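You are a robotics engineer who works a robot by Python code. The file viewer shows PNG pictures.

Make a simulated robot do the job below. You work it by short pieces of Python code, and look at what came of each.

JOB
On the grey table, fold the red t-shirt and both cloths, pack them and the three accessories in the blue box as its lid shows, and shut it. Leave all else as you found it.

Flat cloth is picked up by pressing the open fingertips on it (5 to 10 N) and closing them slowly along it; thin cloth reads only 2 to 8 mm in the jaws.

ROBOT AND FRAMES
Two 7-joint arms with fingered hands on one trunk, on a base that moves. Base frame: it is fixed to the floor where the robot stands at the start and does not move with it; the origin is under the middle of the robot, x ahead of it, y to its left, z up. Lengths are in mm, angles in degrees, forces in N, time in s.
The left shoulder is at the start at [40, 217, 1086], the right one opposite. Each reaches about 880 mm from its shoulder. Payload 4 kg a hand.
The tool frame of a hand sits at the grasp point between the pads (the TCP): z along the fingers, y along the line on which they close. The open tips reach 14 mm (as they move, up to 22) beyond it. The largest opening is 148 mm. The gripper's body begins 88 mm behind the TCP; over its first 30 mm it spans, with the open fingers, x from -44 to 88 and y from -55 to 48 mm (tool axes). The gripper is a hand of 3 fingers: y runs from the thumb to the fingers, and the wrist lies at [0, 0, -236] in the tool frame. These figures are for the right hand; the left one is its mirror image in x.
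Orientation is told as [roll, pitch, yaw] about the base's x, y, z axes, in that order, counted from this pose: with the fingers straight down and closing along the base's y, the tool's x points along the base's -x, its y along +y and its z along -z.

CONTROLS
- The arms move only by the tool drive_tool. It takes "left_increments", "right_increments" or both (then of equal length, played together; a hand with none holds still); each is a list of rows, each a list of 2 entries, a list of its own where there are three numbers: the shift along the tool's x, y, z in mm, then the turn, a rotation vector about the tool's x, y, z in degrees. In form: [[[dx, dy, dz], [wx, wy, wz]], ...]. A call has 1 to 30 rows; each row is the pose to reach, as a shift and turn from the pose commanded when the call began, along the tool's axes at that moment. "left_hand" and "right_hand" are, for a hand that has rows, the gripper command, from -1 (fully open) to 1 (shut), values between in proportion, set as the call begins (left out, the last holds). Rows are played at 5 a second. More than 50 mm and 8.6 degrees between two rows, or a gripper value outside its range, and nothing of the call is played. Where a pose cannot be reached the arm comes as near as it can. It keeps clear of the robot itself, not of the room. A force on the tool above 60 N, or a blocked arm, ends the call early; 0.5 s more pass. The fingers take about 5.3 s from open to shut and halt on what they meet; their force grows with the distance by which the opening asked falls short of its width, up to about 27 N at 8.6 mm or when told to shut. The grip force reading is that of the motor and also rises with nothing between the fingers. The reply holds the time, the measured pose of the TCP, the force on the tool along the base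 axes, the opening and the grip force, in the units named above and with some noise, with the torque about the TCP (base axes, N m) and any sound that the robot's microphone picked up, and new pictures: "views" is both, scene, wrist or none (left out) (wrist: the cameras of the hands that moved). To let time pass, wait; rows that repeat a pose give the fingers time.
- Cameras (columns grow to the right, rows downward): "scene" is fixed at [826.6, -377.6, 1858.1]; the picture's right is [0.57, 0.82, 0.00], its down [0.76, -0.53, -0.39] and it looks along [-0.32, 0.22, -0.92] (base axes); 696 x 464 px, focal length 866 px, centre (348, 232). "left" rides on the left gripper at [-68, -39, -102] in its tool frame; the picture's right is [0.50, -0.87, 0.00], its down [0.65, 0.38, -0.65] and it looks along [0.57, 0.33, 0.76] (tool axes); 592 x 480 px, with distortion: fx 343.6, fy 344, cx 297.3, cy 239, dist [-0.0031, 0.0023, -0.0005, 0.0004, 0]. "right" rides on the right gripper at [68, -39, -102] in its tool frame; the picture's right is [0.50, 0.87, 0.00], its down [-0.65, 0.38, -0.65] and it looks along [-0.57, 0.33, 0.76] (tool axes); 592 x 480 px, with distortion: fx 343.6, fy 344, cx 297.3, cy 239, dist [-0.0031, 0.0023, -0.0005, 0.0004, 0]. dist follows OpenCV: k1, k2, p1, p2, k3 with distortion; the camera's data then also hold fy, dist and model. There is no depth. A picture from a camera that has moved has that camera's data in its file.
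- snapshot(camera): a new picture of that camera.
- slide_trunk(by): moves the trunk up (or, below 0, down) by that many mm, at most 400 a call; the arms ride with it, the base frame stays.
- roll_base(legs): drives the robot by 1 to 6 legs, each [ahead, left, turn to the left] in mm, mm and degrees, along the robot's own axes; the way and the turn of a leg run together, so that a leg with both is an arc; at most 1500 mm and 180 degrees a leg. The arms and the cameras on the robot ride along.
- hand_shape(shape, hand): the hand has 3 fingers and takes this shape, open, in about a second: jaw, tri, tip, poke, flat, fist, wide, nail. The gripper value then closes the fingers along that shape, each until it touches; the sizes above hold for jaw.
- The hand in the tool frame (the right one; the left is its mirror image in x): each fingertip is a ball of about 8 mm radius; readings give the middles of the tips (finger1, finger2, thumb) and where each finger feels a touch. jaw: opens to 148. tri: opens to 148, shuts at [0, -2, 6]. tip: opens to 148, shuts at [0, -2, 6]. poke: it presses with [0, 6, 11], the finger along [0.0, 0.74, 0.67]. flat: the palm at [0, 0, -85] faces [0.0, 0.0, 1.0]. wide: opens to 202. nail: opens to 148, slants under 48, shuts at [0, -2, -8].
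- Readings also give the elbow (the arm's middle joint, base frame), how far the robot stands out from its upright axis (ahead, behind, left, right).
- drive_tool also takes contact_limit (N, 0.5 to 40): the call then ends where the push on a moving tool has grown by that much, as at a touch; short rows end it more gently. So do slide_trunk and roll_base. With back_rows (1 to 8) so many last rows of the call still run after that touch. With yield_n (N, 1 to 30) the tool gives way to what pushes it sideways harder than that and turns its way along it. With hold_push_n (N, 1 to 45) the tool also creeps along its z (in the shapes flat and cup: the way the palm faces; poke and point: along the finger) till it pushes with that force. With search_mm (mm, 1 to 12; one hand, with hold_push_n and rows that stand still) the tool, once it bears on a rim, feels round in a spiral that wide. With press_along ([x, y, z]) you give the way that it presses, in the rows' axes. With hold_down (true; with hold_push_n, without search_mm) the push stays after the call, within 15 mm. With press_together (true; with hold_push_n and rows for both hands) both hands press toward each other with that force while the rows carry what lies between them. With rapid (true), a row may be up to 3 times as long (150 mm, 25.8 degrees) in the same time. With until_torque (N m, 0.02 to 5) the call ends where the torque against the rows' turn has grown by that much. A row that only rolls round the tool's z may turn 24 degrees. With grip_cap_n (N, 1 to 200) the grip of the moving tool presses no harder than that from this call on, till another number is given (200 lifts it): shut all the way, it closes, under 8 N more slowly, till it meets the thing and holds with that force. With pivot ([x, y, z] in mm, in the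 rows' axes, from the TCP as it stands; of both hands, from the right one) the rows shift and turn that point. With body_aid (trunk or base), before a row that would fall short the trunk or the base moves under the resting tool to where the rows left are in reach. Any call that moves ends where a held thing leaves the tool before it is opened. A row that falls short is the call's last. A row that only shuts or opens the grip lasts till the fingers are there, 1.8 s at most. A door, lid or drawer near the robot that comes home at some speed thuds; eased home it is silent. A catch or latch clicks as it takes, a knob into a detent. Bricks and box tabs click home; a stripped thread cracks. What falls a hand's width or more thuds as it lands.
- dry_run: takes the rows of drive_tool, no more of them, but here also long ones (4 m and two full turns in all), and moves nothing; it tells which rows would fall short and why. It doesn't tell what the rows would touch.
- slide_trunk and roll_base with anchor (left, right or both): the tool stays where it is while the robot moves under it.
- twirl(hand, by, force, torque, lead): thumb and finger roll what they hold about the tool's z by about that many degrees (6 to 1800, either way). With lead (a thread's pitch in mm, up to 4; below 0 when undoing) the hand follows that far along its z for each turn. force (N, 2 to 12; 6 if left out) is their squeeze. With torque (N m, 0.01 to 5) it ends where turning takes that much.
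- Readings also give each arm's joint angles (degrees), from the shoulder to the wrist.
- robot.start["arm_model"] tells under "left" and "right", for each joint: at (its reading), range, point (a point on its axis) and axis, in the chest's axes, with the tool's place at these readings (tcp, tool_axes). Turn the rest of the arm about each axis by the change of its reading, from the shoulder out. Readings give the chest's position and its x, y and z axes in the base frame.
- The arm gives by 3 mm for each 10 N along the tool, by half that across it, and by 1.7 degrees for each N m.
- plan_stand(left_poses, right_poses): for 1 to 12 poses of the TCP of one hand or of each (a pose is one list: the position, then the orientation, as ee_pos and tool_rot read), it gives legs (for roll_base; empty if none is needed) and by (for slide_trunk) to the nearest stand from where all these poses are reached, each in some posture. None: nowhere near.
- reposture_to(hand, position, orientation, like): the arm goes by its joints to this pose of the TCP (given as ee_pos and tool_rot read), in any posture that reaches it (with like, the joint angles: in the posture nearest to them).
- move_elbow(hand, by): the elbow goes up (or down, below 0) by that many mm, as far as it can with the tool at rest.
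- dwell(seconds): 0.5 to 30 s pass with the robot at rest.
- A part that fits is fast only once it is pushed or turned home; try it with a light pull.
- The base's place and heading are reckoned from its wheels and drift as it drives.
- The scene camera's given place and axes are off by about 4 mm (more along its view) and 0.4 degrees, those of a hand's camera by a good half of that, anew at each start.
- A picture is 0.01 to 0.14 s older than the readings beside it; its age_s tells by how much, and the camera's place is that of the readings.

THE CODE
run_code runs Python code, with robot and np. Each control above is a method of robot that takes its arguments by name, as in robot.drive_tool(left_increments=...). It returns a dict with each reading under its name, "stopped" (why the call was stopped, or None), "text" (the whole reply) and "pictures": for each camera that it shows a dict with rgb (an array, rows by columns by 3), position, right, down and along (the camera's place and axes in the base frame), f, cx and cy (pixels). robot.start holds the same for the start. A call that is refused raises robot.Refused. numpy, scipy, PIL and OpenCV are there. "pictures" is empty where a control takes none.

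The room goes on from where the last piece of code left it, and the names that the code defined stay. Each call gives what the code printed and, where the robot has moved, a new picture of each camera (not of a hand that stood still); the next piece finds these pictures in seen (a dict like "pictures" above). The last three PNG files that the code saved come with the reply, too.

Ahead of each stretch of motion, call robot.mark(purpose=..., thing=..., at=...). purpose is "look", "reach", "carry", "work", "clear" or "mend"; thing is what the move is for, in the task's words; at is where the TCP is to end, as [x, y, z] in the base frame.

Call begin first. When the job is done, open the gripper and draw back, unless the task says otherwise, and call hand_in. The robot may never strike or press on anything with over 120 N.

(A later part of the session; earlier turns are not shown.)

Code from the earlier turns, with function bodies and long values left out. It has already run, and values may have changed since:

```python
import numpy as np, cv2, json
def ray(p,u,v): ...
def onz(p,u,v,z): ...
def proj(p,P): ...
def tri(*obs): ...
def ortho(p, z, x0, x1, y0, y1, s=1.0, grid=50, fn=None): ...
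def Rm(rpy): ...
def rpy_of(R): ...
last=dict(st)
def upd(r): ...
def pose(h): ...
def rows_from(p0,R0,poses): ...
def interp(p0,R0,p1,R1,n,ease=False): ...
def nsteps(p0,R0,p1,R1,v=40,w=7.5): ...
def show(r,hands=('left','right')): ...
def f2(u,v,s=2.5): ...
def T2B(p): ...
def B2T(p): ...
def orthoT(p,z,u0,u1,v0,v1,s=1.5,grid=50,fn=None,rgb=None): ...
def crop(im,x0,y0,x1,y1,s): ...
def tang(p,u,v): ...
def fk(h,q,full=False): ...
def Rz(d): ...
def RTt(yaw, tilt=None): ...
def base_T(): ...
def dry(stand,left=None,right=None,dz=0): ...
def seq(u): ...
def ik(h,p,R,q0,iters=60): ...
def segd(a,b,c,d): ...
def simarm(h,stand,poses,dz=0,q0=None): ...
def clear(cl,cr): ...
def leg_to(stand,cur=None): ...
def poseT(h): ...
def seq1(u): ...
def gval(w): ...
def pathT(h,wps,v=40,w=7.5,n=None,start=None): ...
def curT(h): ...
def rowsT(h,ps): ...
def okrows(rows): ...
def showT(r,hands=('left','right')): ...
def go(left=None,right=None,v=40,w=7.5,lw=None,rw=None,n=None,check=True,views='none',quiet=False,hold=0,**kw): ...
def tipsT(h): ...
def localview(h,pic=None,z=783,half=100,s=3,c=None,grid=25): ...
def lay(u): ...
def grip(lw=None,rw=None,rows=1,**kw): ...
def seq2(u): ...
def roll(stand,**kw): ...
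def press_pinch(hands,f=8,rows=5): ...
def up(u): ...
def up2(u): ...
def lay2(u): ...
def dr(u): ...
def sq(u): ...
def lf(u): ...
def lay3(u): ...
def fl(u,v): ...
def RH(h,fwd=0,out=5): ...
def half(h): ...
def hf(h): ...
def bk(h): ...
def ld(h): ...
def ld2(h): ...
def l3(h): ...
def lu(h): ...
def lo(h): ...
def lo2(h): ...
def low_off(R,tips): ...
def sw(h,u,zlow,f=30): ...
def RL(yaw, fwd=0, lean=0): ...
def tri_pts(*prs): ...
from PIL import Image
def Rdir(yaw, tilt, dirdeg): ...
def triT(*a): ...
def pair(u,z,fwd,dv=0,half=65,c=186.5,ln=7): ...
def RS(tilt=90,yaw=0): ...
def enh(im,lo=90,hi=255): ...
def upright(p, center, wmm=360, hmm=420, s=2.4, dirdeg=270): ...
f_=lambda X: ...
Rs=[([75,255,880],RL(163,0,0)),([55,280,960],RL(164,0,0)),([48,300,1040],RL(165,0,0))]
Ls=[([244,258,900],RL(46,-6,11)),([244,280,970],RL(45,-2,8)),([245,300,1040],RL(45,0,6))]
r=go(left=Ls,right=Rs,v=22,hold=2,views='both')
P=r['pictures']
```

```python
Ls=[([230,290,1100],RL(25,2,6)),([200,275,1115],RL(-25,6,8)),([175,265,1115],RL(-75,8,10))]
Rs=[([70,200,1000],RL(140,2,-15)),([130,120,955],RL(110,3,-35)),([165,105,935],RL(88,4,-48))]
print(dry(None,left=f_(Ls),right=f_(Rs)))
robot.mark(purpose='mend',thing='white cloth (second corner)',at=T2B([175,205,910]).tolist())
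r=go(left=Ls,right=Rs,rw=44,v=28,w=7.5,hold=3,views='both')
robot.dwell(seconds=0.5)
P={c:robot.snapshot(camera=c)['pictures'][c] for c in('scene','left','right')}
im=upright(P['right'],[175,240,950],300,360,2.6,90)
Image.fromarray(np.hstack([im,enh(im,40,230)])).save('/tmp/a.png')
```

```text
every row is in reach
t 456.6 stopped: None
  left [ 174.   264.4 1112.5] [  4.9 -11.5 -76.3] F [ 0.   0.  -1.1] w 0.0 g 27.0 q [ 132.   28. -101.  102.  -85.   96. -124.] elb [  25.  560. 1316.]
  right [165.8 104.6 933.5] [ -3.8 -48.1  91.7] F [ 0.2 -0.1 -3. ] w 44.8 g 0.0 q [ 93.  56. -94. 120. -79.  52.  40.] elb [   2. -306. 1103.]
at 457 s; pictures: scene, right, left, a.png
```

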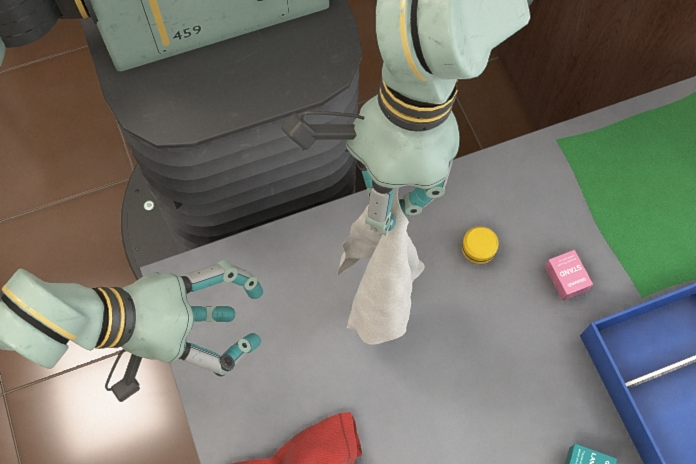

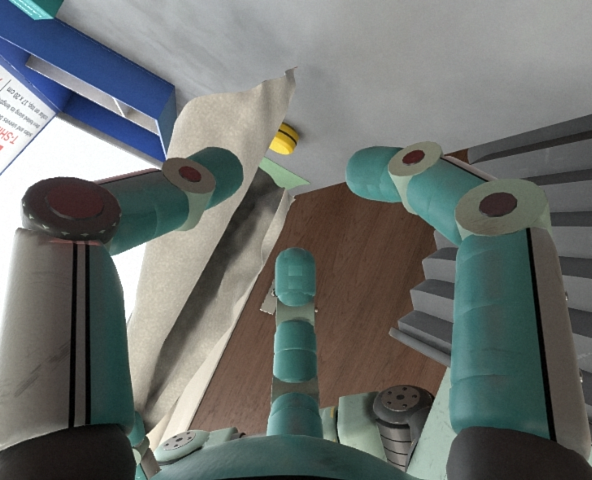

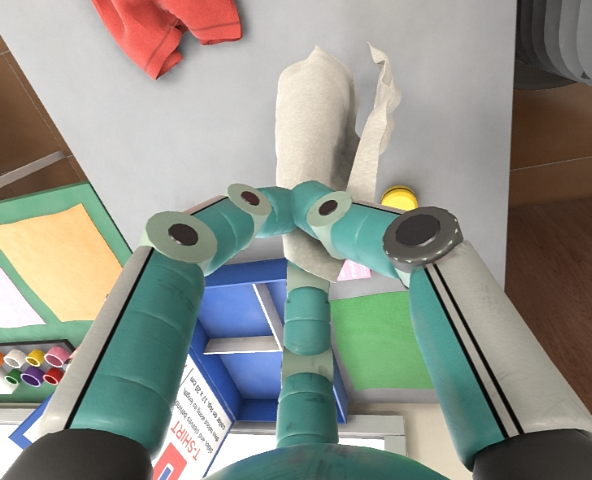

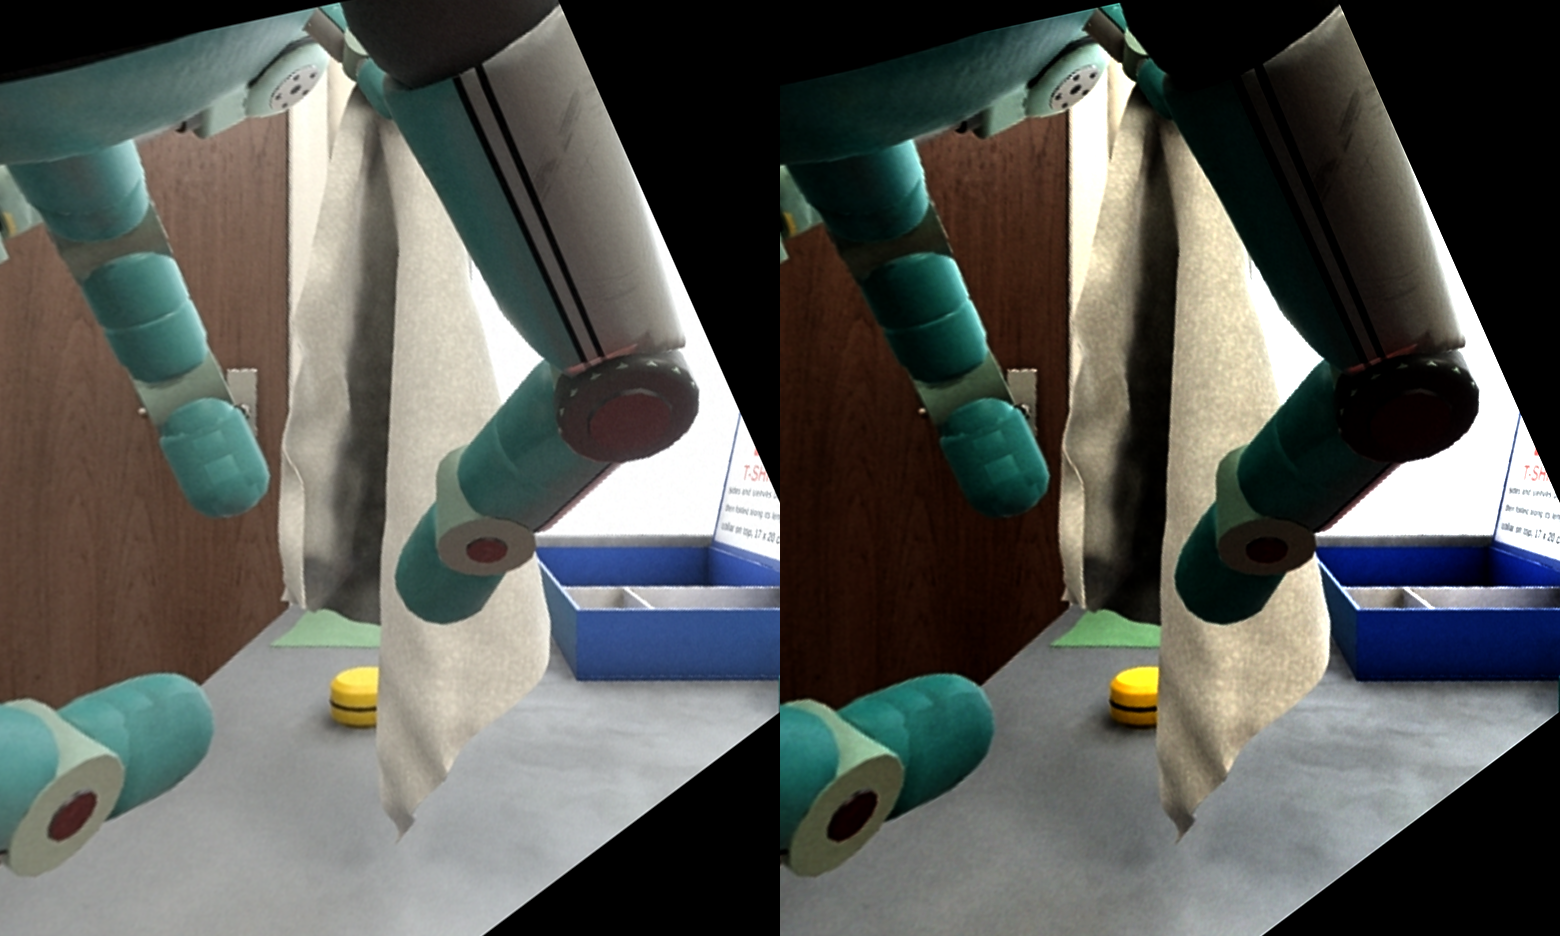

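```python
print('side',triT((P['scene'],337,273),(P['left'],368,42)),triT((P['left'],368,42),(P['right'],296,196)))
print('bottom',triT((P['left'],317,46),(P['right'],296,67)),triT((P['scene'],347,327),(P['right'],296,67)))
print('edge',triT((P['scene'],341,247),(P['left'],400,96)))
Image.fromarray(np.hstack([enh(crop(P['left']['rgb'],260,20,430,220,4.5),80,255),enh(crop(P['right']['rgb'],200,120,330,320,4.5),20,220)])).save('/tmp/a.png')
Image.fromarray(enh(crop(P['scene']['rgb'],320,190,440,350,6),60,230)).save('/tmp/b.png')
```

```text
side (array([141.8, 226. , 896.1]), [0.1, 0.1]) (array([140.2, 225.3, 899.9]), [1.7, 1.7])
bottom (array([186.2, 219.7, 820.5]), [7.0, 7.0]) (array([182.3, 222.1, 816.4]), [3.3, 3.3])
edge (array([127. , 249.4, 944.1]), [13.8, 13.8])
at 457 s; pictures: a.png, b.png
```

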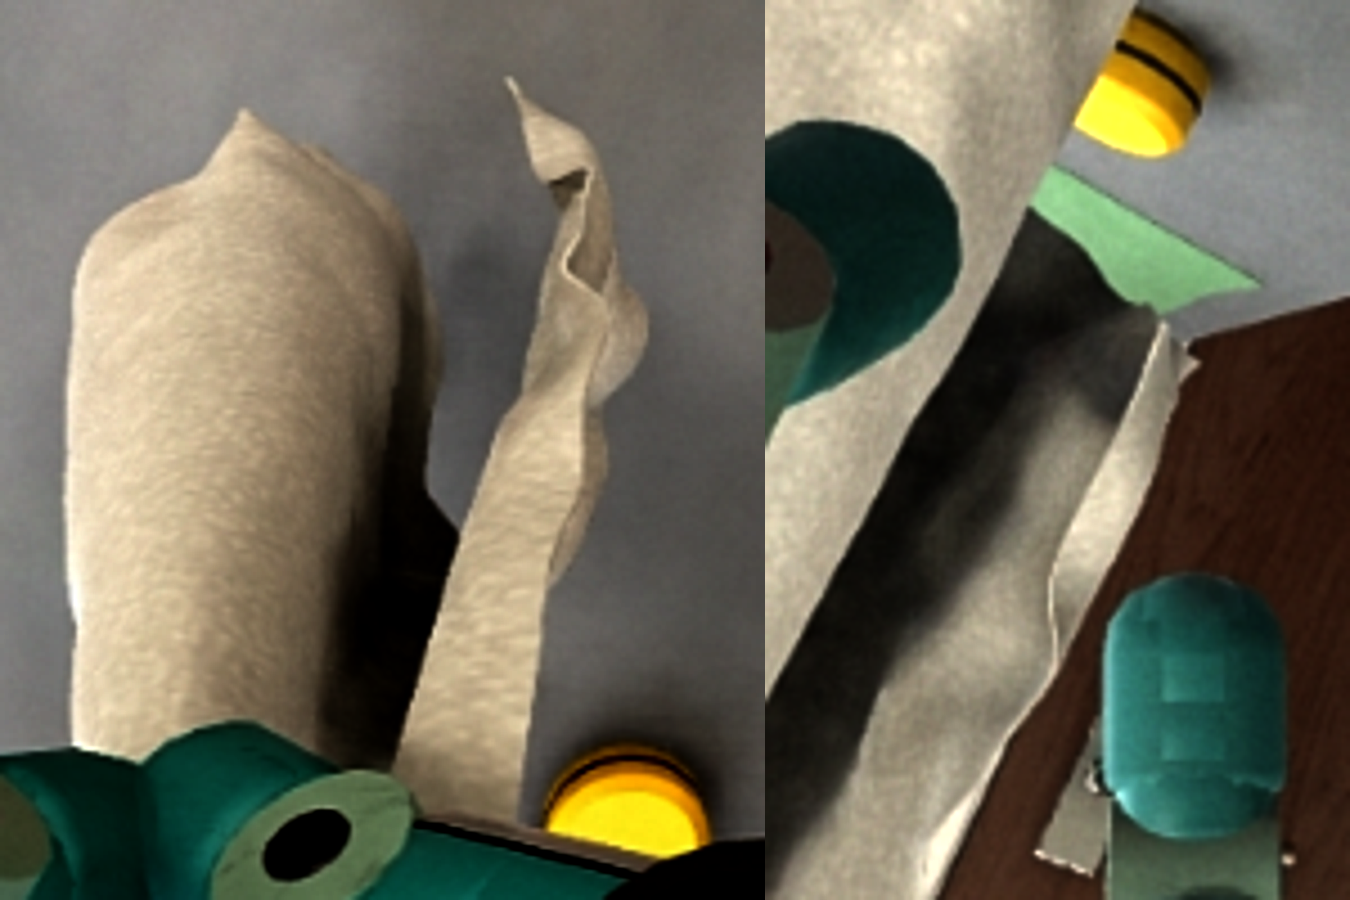

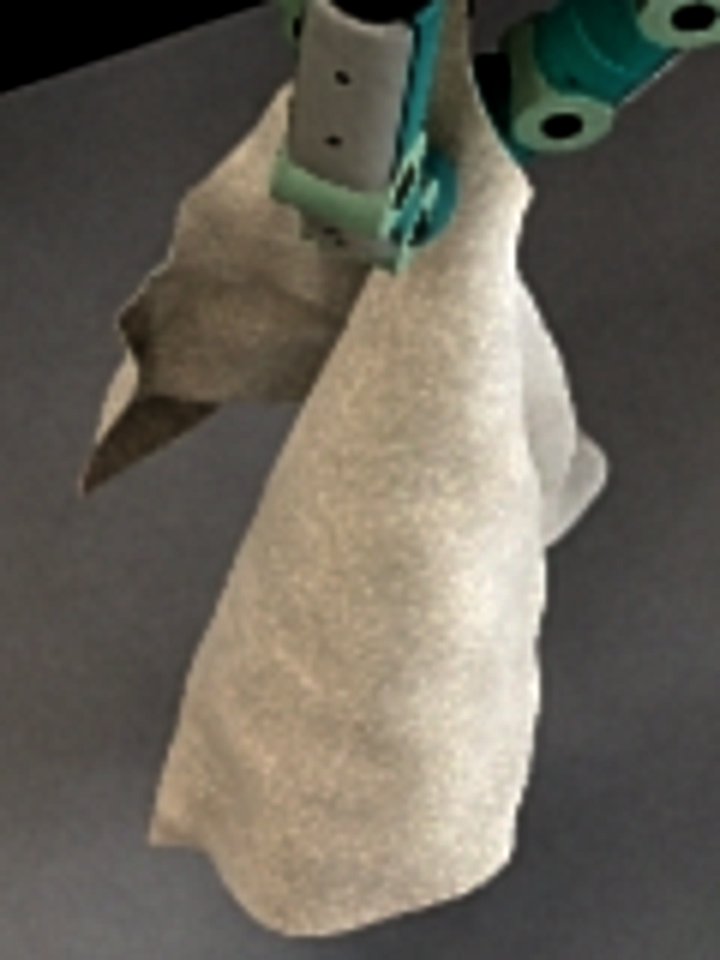

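```python
for px,z in[((384,64),903),((384,90),903),((378,110),903)]: print(B2T(onz(P['left'],*px,z)).round())
Rg=RL(92,0,-58); C_=np.array([134,245,911.]); G=C_-6*Rg[:,2]; pre=G-Rg[:,2]*45
print(dry(None,right=[(pre,Rg),(G,Rg)]))
r=go(right=[(pre,Rg)],rw=34,v=24,views='wrist',quiet=True);a0=r['pictures']['right']['rgb']
r=go(right=[(G,Rg)],v=12,views='both');a1=r['pictures']['right']['rgb']
l=robot.snapshot(camera='left')['pictures']['left']
Image.fromarray(np.hstack([a0,a1,l['rgb']])).save('/tmp/a.png')
```

```text
[132. 244. 903.]
[134. 264. 903.]
[141. 279. 903.]
every row is in reach
t 463.1 stopped: None
  right [134.3 239.3 911.6] [ -2.7 -57.6  93.4] F [ 0.8 -0.8 -2.3] w 34.8 g 0.1 q [ 87.  40. -97. 123. -93.  31.  67.] elb [  73. -231. 1075.]
at 463 s; pictures: scene, right, a.png
```

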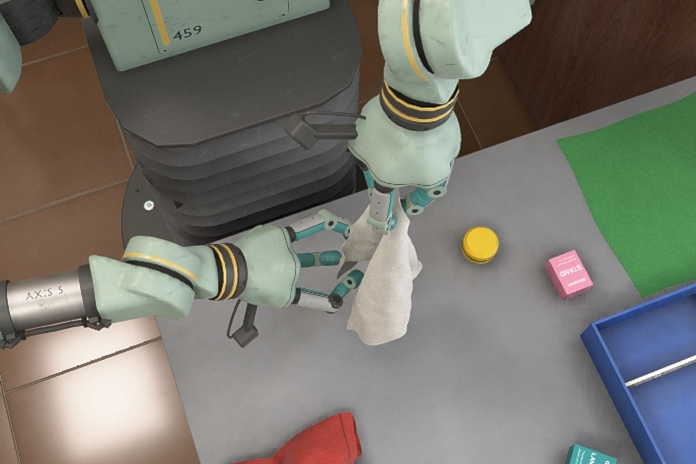

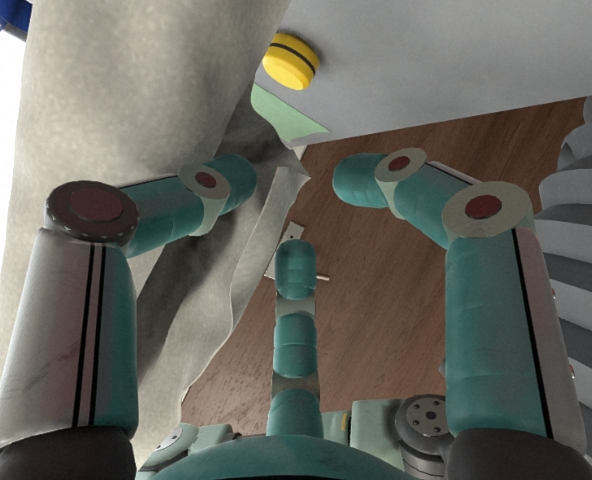

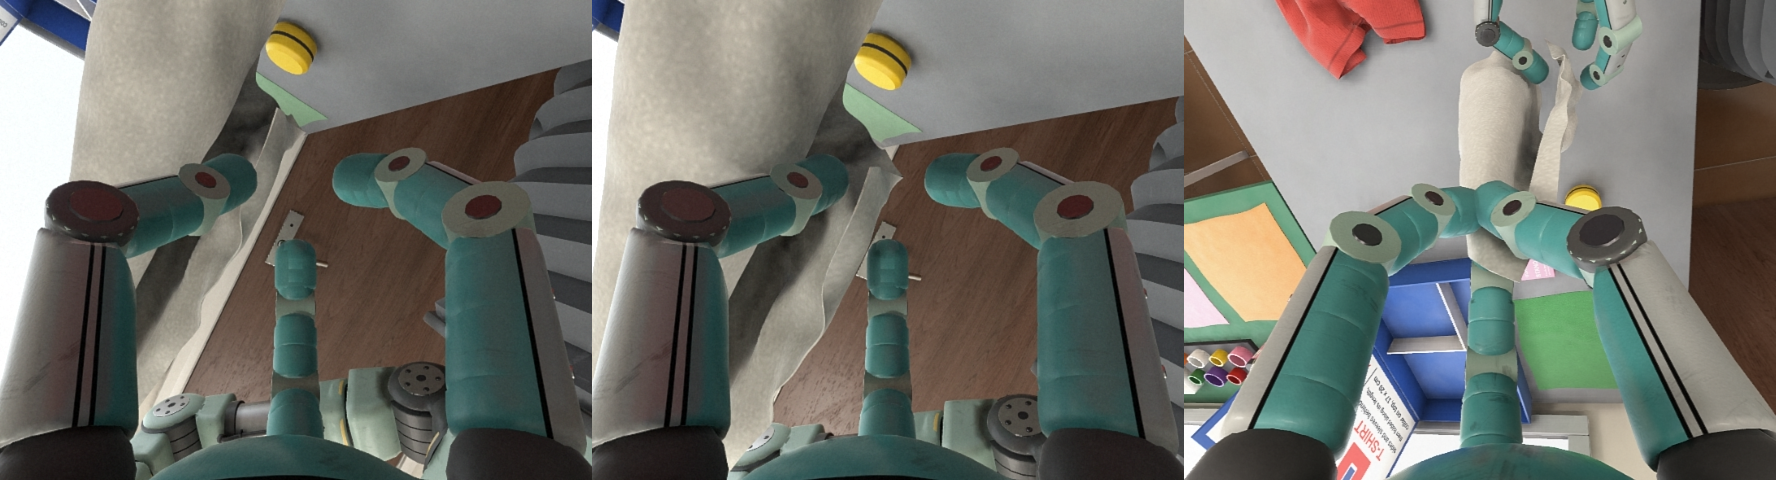

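```python
r=go(right=[(G+[0,4,-1],Rg)],rw=0,n=6,hold=3,views='wrist');print(last['right_fingertips'])
Image.fromarray(r['pictures']['right']['rgb']).save('/tmp/a.png')
Ls=[([170,290,1085],RL(-35,4,10)),([160,320,1055],RL(5,2,8)),([150,335,1045],RL(38,0,8))]
Rs=[([140,205,950],RL(92,0,-48)),([146,160,1005],RL(92,0,-32)),([150,138,1045],RL(92,0,-20))]
print(dry(None,left=f_(Ls),right=f_(Rs)))
```

```text
t 467.1 stopped: None
  right [134.5 243.4 911.2] [ -2.7 -57.6  93.4] F [ 0.2 -1.  -2.9] w 0.0 g 27.1 q [ 87.  39. -97. 123. -94.  31.  68.] elb [  75. -227. 1075.]
[[-2.9, 7.6, 3.2], [-11.5, 1.6, 6.4], [0.5, -4.1, 7.5]]
every row is in reach
at 467 s; pictures: scene, right, a.png
```

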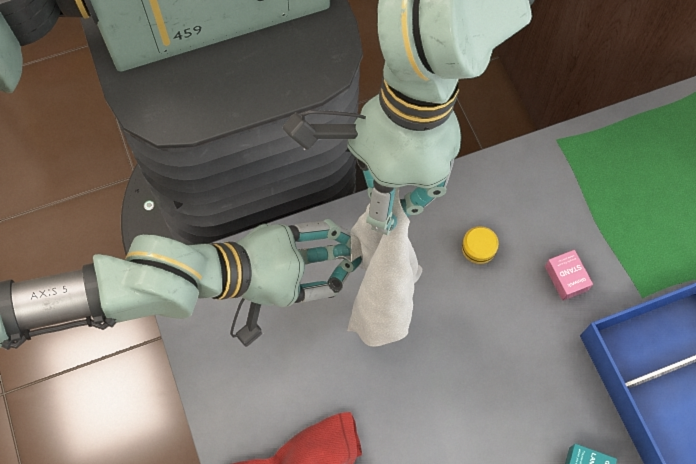

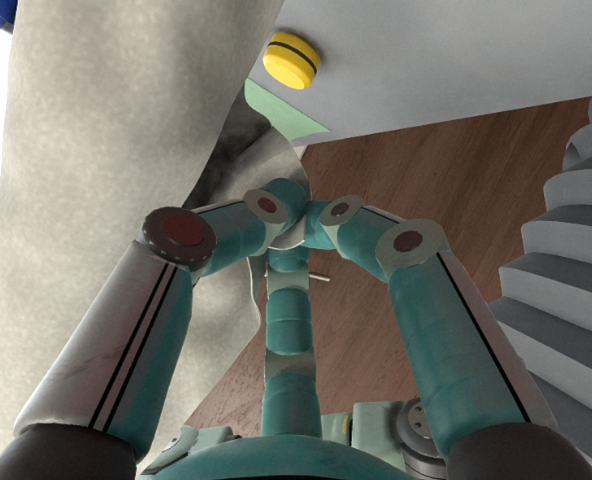

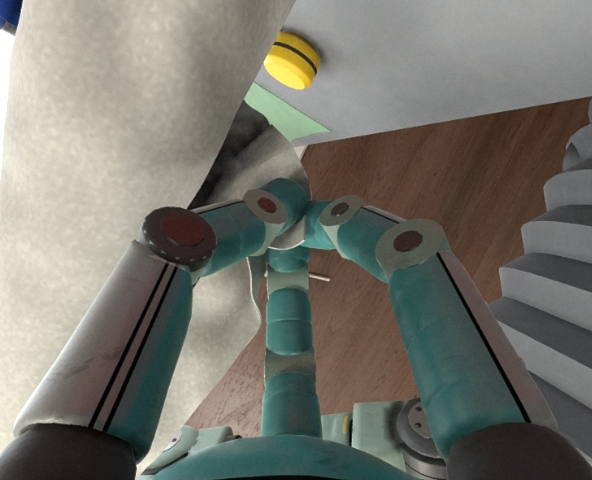

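```python
robot.mark(purpose='mend',thing='white cloth (hang it open)',at=T2B([150,140,1045]).tolist())
Rs[-1]=([150,140,1045],RL(92,0,-20))
r=go(left=Ls,right=Rs,v=22,w=7,hold=3,views='both')
robot.dwell(seconds=0.5)
P={c:robot.snapshot(camera=c)['pictures'][c] for c in('scene','left','right')}
Image.fromarray(enh(crop(P['scene']['rgb'],240,200,500,380,4),40,230)).save('/tmp/a.png')
```

```text
t 472.9 stopped: None
  left [ 149.2  334.6 1042.9] [-6.3  4.9 37.6] F [ 0.1 -1.2 -1.3] w 0.0 g 26.8 q [ 131.   38. -110.  112.  -83.   93.  -13.] elb [  13.  613. 1286.]
  right [ 151.   140.  1043.3] [ -0.5 -19.8  92.3] F [ 0.8  0.3 -2.2] w 0.0 g 27.0 q [ 123.   34. -101.  111.  -80.   82.   47.] elb [  44. -200. 1263.]
at 474 s; pictures: scene, right, left, a.png
```

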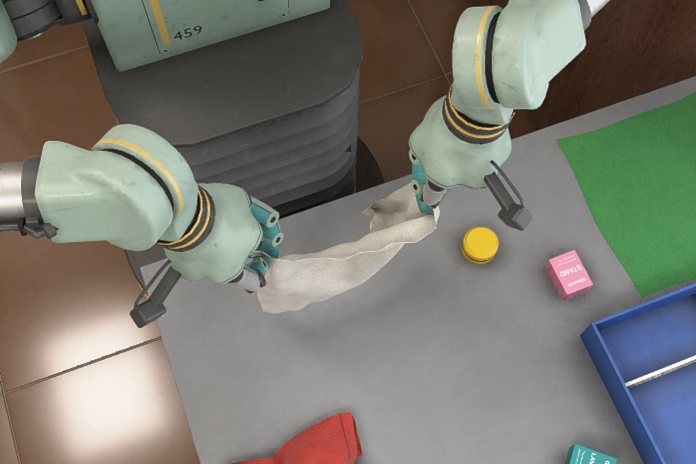

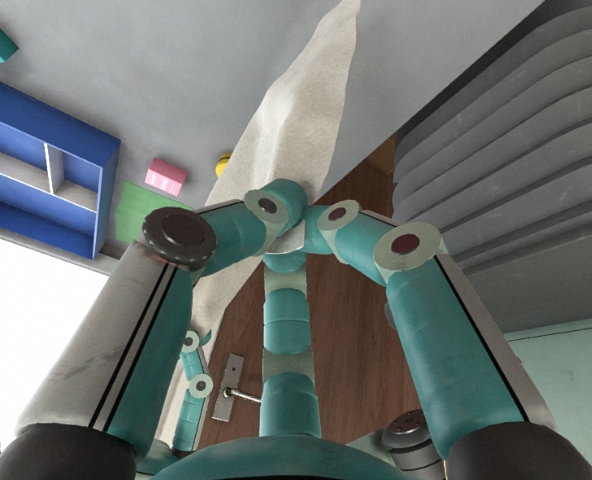

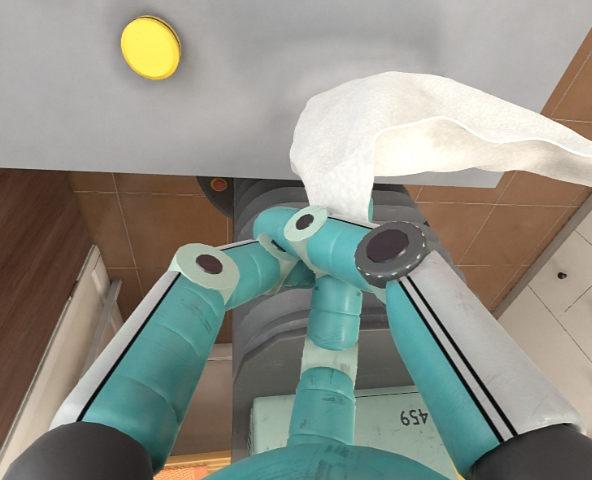

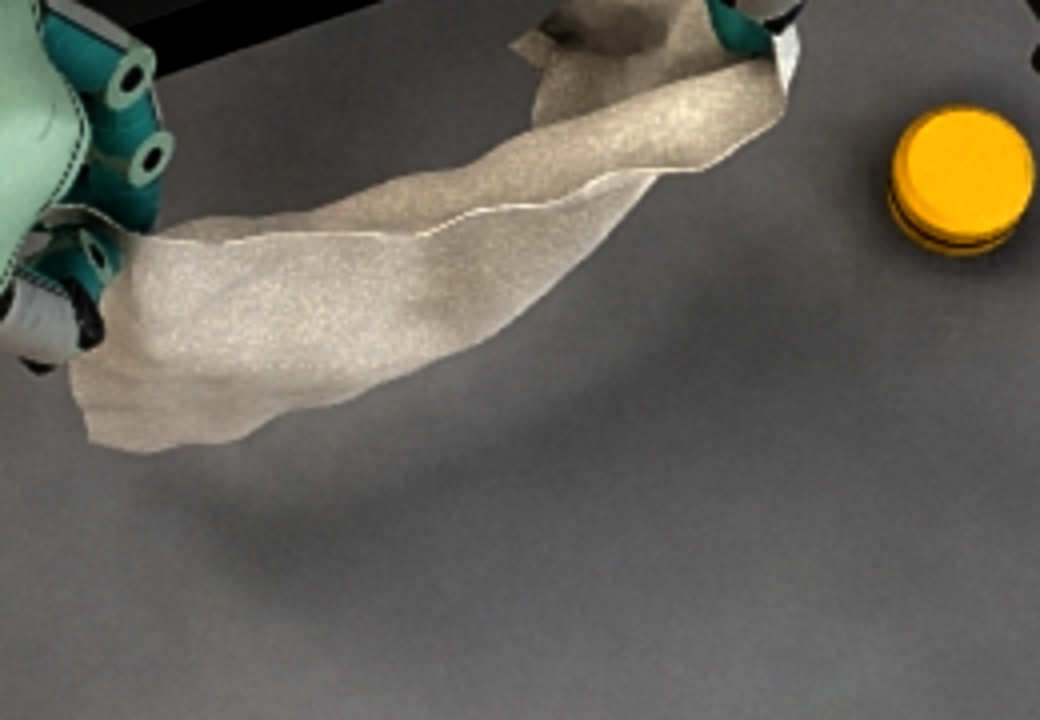

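```python
robot.mark(purpose='mend',thing='white cloth (lay it flat)',at=T2B([258,142,822]).tolist())
uz=[(55,1035),(50,1005),(85,955),(150,888),(215,840),(258,822)]
Ls=[([u,338,z],RL(y,fw,8)) for (u,z),y,fw in zip(uz,(15,10,10,12,15,18),(0,0,-3,-10,-16,-20))]
Rs=[([u,140,z],RL(92,fw,-18)) for (u,z),fw in zip(uz,(0,0,-3,-10,-16,-20))]
print(dry(None,left=f_(Ls),right=f_(Rs)))
r=go(left=Ls,right=Rs,v=24,views='both')
P=r['pictures']
Image.fromarray(orthoT(P['scene'],785,-20,300,80,400,3,25)).save('/tmp/a.png')
```

```text
every row is in reach
t 478.5 stopped: None
  left [256.3 337.5 819.4] [-1.1 21.5 19. ] F [ 0.3 -1.8 -1.7] w 0.0 g 27.1 q [  99.   22. -119.   71.  -81.   94.  -62.] elb [ 119.  527. 1134.]
  right [259.4 139.7 820. ] [ 20.2 -17.2  85.8] F [-0.7 -0.2 -1.6] w 0.0 g 27.1 q [  95.   19. -112.   69.  -77.   88.   15.] elb [ 129. -110. 1112.]
at 479 s; pictures: scene, right, left, a.png
```

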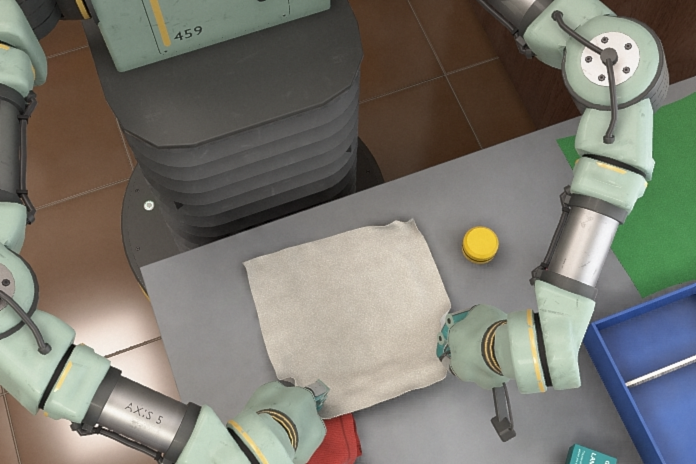

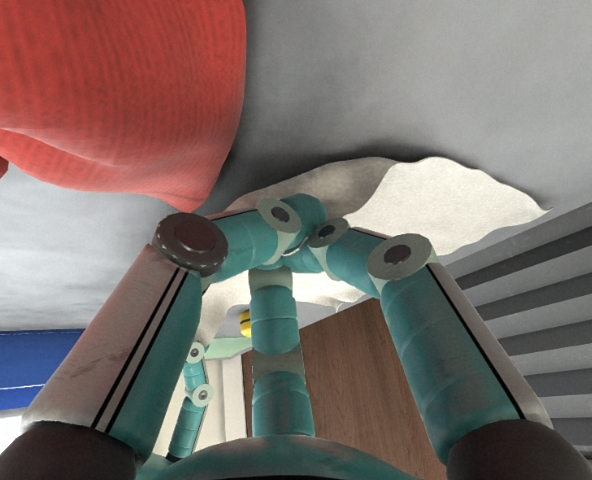

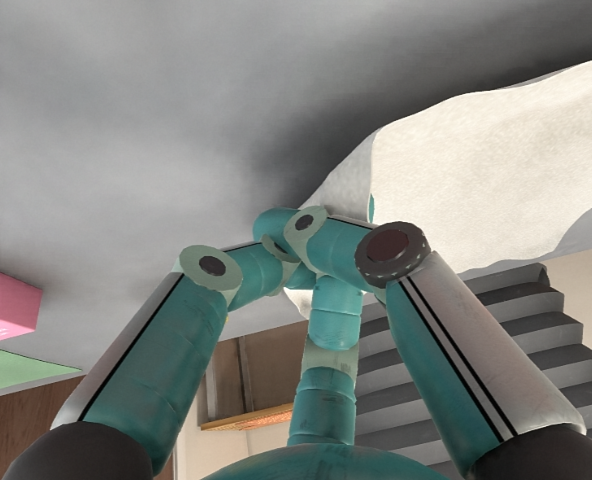

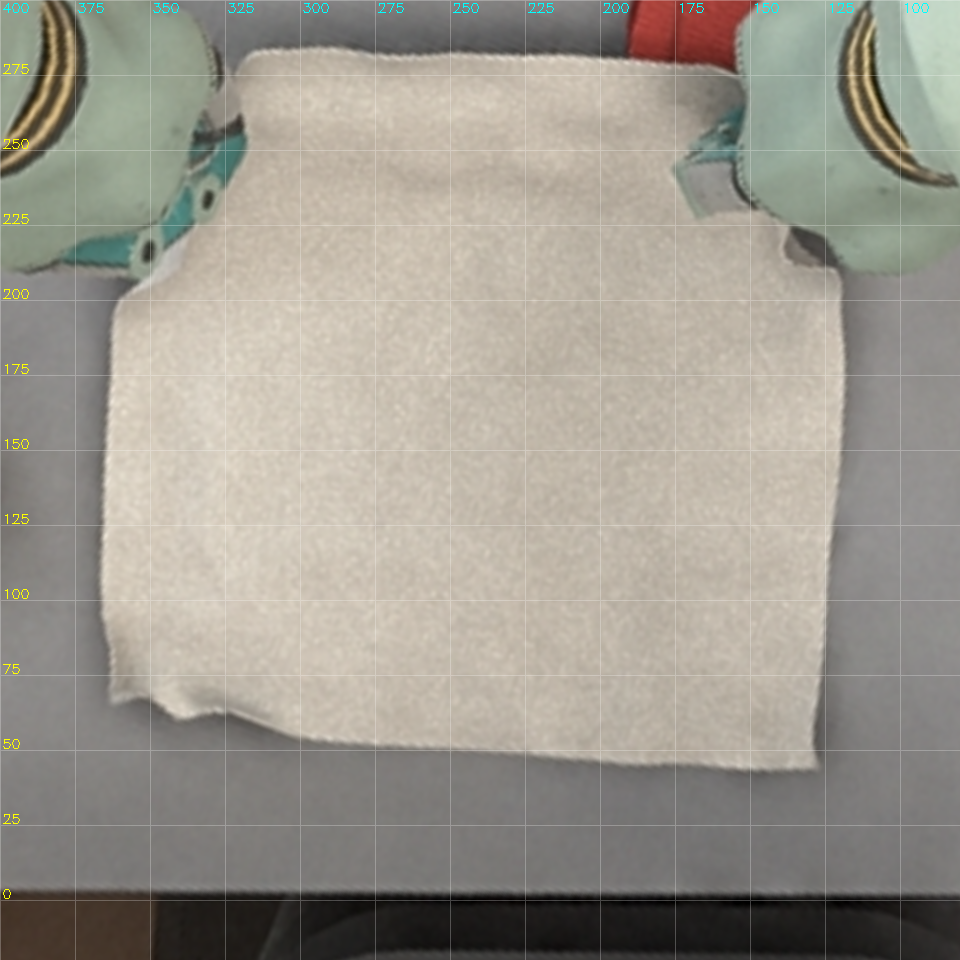

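```python
robot.mark(purpose='work',thing='white cloth (fold in half)',at=T2B([80,145,806]).tolist())
def pr(u,z,fw,yl=20,sk=0,vl=337,vr=143,ln=(7,-14)): return ([u+sk,vl,z],RL(yl,fw,ln[0])),([u-sk,vr,z],RL(92,fw,ln[1]))
W=[pr(250,855,-8),pr(222,888,10,sk=1),pr(190,898,22,sk=2)]
W2=[pr(140,885,30,sk=4),pr(100,850,36,sk=5,vl=339,vr=145),pr(80,812,40,sk=6,vl=340,vr=146)]
for su in(-420,-450,-480): print(su,dry((su,192,0),left=f_([w[0] for w in W[-1:]+W2]),right=f_([w[1] for w in W[-1:]+W2]))[:200])
r=go(left=[w[0] for w in W],right=[w[1] for w in W],v=20,w=7,views='both')
```

```text
-420 left hand would fall short: row 4 (row 4: joint 5 at its end (1 is at the shoulder); short by 17.0 mm and 2.0 degrees; another posture of the arm reaches the last pose; with body_aid the robot looks f
-450 right hand would fall short: row 4 (row 4: joint 5 at its end (1 is at the shoulder); short by 11.0 mm and 1.0 degrees; another posture of the arm reaches the last pose; with body_aid the robot looks 
-480 every row is in reach
t 480.6 stopped: None
  left [190.6 336.7 896. ] [-14.1 -17.8  20.8] F [ 0.6  0.6 -0.4] w 0.0 g 27.0 q [ 118.   38. -121.  131. -125.   70.    6.] elb [  48.  619. 1222.]
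  right [189.1 142.6 896.2] [-22.8 -12.   97.2] F [ 0.8 -0.  -3.1] w 0.0 g 27.3 q [ 115.   28. -118.  128. -126.   64.   85.] elb [  82. -170. 1223.]
at 481 s; pictures: scene, right, left
```

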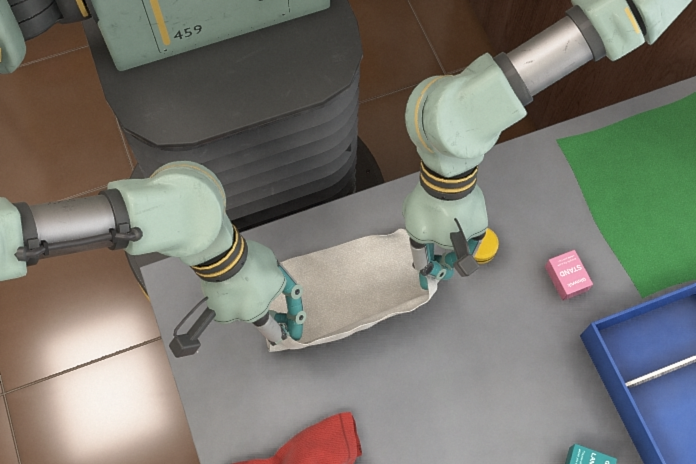

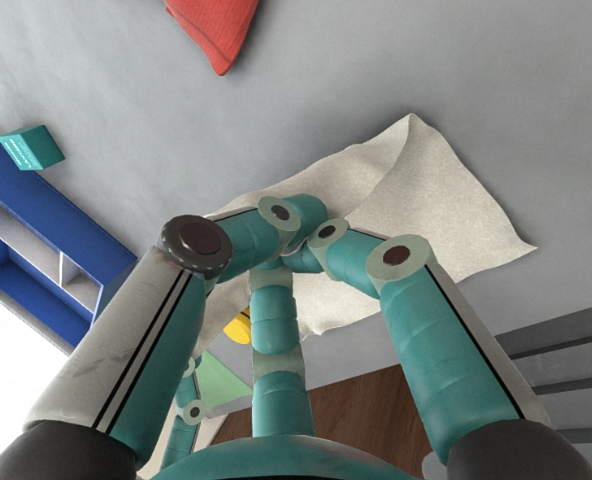

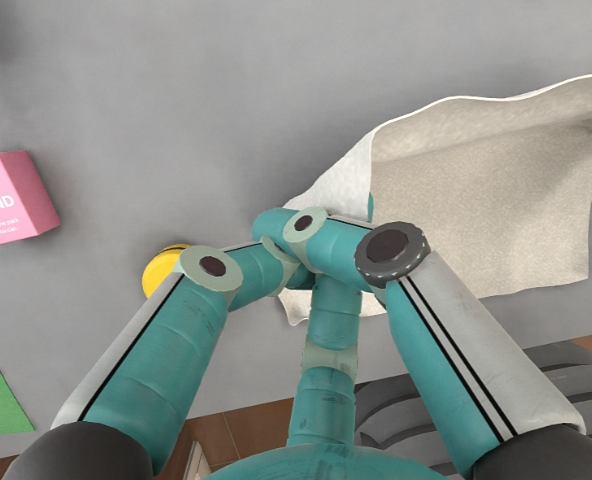

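```python
r=roll((-480,192,0),anchor='both')
r=go(left=[w[0] for w in W2[:2]],right=[w[1] for w in W2[:2]],v=20,w=7,views='both')
P=r['pictures']
Image.fromarray(np.hstack([orthoT(p,785,-10,240,90,390,2.2,25) for p in(P['scene'],P['left'],P['right'])])).save('/tmp/a.png')
Image.fromarray(enh(crop(P['scene']['rgb'],220,190,460,370,4),40,230)).save('/tmp/b.png')
```

```text
t 485.6 stopped: None
  left [190.4 340.7 895. ] [-14.4 -18.   21.2] F [ 0.1  0.6 -0.4] w 0.0 g 26.9 q [ 107.   25. -118.   78. -100.   64.  -36.] elb [-110.  546. 1181.]
  right [190.2 146.2 895.3] [-23.  -11.8  97.6] F [-0.1  0.1 -2.8] w 0.0 g 26.9 q [ 105.   18. -115.   76.  -97.   59.   36.] elb [ -91. -106. 1174.]
base [-478.2  198.6    0.4]
t 487.5 stopped: None
  left [104.8 338.9 850.2] [-20.2 -31.   23.2] F [ 0.3  1.7 -0.9] w 0.0 g 27.2 q [ 106.   34. -123.  114. -145.   61.    8.] elb [-133.  600. 1165.]
  right [ 94.6 145.3 850.7] [-37.  -10.1 100.1] F [ 0.5 -0.3 -3.1] w 0.0 g 27.1 q [ 105.   26. -121.  113. -146.   59.   86.] elb [-105. -154. 1166.]
at 488 s; pictures: scene, right, left, a.png, b.png
```

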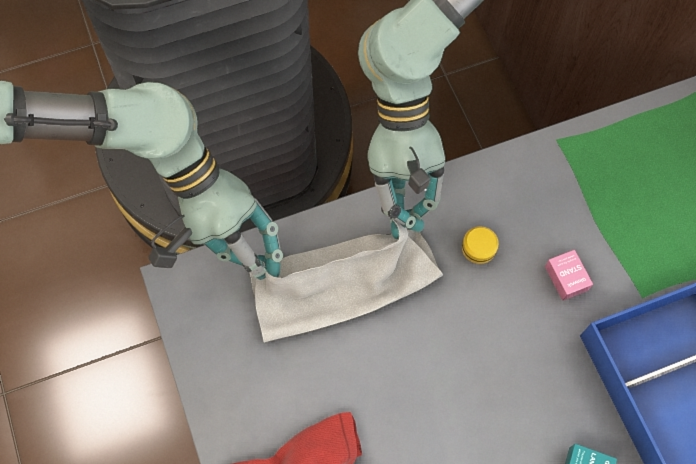

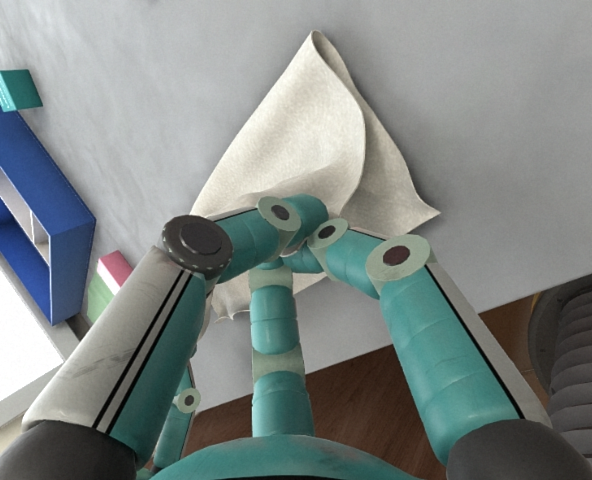

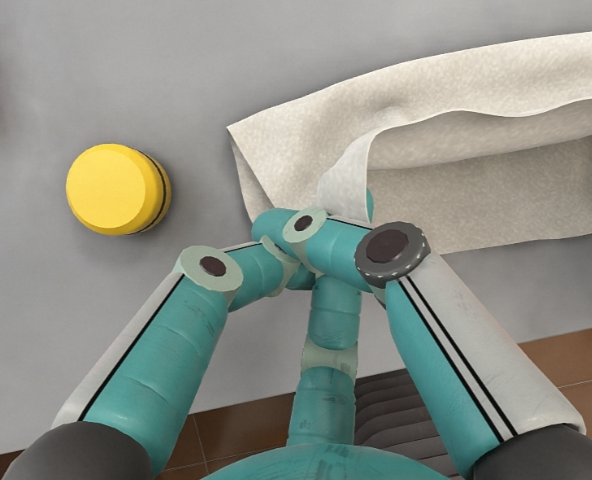

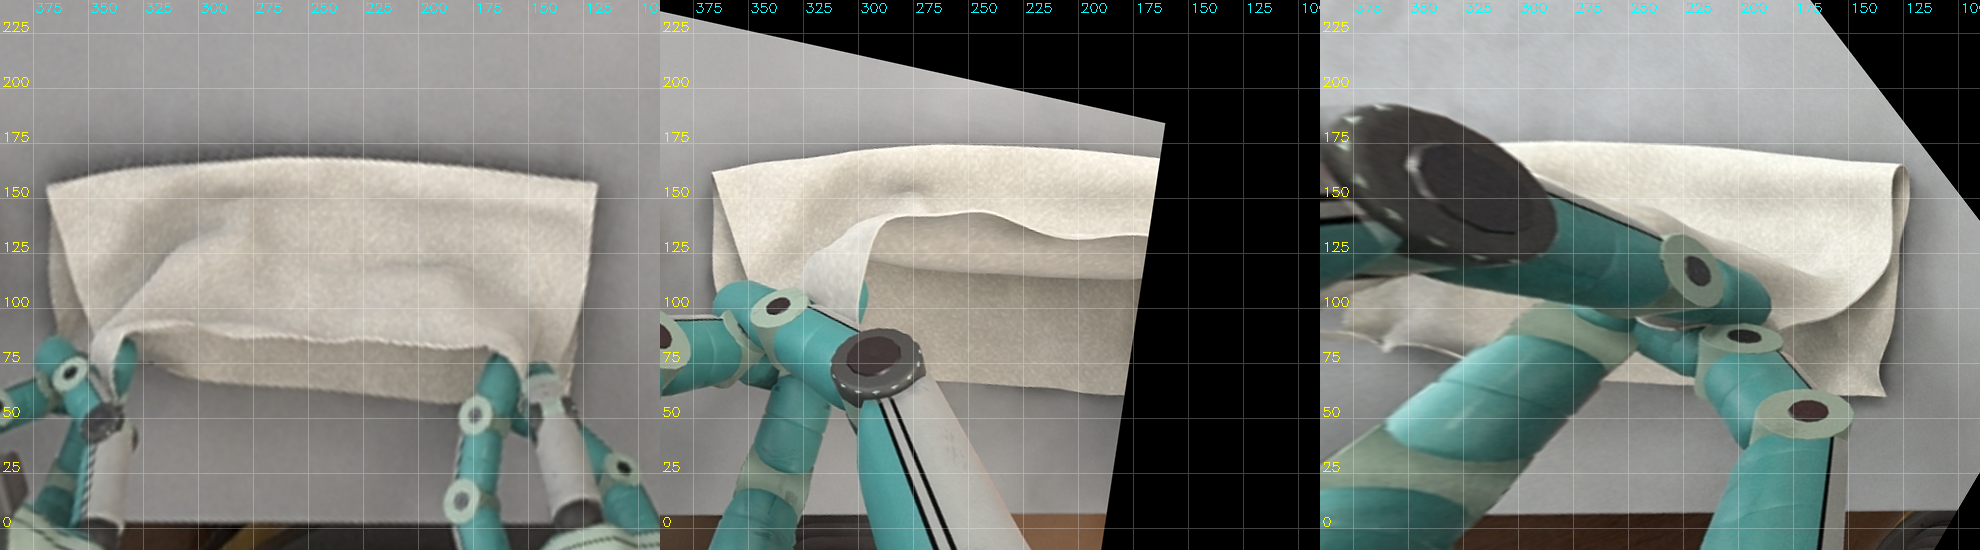

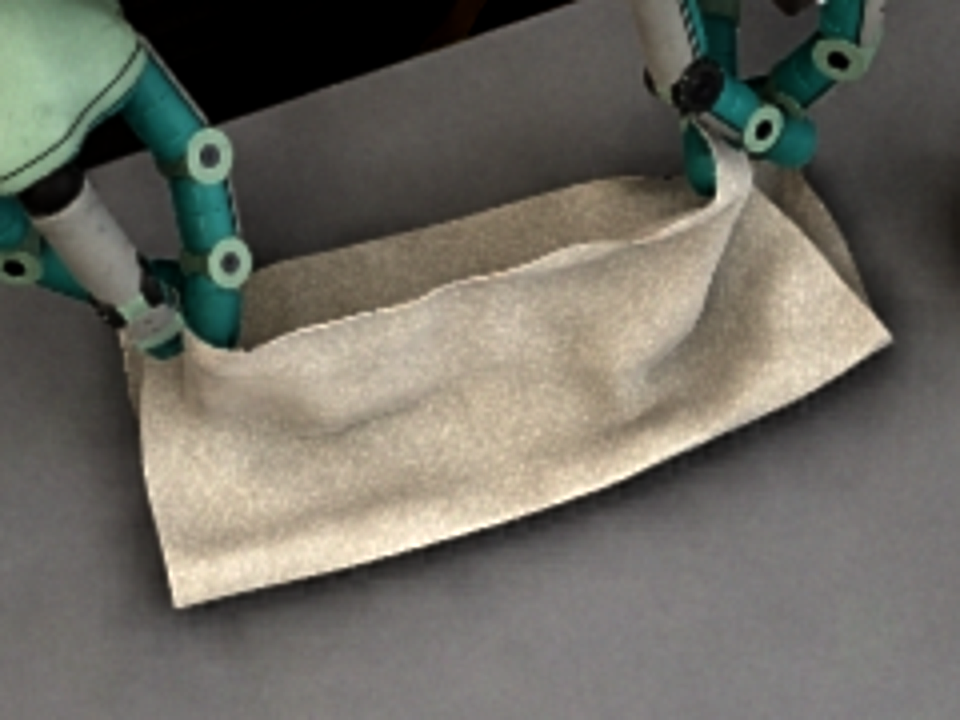

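```python
robot.mark(purpose='work',thing='white cloth (fold in half)',at=T2B([86,148,808]).tolist())
w=pr(90,808,40,sk=6,vl=339,vr=147)
r=go(left=[w[0]],right=[w[1]],v=14,w=7,views='both')
Image.fromarray(orthoT(r['pictures']['scene'],788,-10,240,90,390,3,25)).save('/tmp/b.png')
robot.mark(purpose='clear',thing='white cloth',at=T2B([70,130,868]).tolist())
r=grip(lw=22,rw=22,rows=1)
W=[pr(76,822,36,sk=6,vl=343,vr=143),pr(66,845,30,sk=6,vl=348,vr=138),pr(70,875,22,sk=6,vl=355,vr=130)]
r=go(left=[w[0] for w in W],right=[w[1] for w in W],v=18,w=7,views='both')
P=r['pictures']
Image.fromarray(orthoT(P['scene'],788,-10,240,90,390,3,25)).save('/tmp/a.png')
```

```text
t 489.1 stopped: None
  left [ 95.  338.6 808.9] [-21.9 -34.8  24.1] F [ 0.5  1.  -0.5] w 0.0 g 27.7 q [ 100.   34. -125.  116. -162.   65.   17.] elb [-127.  600. 1131.]
  right [ 83.3 147.3 808.5] [-41.2  -9.6 100.7] F [ 1.1 -0.3 -2.8] w 0.0 g 26.6 q [  98.   26. -122.  116. -164.   65.   93.] elb [ -97. -153. 1123.]
t 490.9 stopped: None
  left [ 95.  338.7 808.8] [-21.9 -34.8  24.2] F [ 0.4  1.3 -0.8] w 14.6 g 0.0 q [ 100.   34. -125.  116. -162.   65.   17.] elb [-127.  600. 1131.]
  right [ 83.3 147.2 808.4] [-41.3  -9.6 100.8] F [ 1.2 -0.3 -2.8] w 17.3 g 2.2 q [  98.   26. -122.  116. -164.   65.   93.] elb [ -97. -153. 1123.]
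t 492.7 stopped: None
  left [ 75.8 355.  875.7] [-14.3 -18.2  20.8] F [-0.   1.  -0.5] w 20.8 g 0.1 q [ 113.   36. -123.  110. -116.   61.  -11.] elb [-148.  607. 1201.]
  right [ 63.6 130.3 875.3] [-23.  -12.2  97.3] F [ 1.4 -0.3 -3.5] w 23.5 g 0.2 q [ 112.   28. -121.  111. -116.   55.   69.] elb [-120. -166. 1202.]
at 493 s; pictures: scene, right, left, b.png, a.png
```

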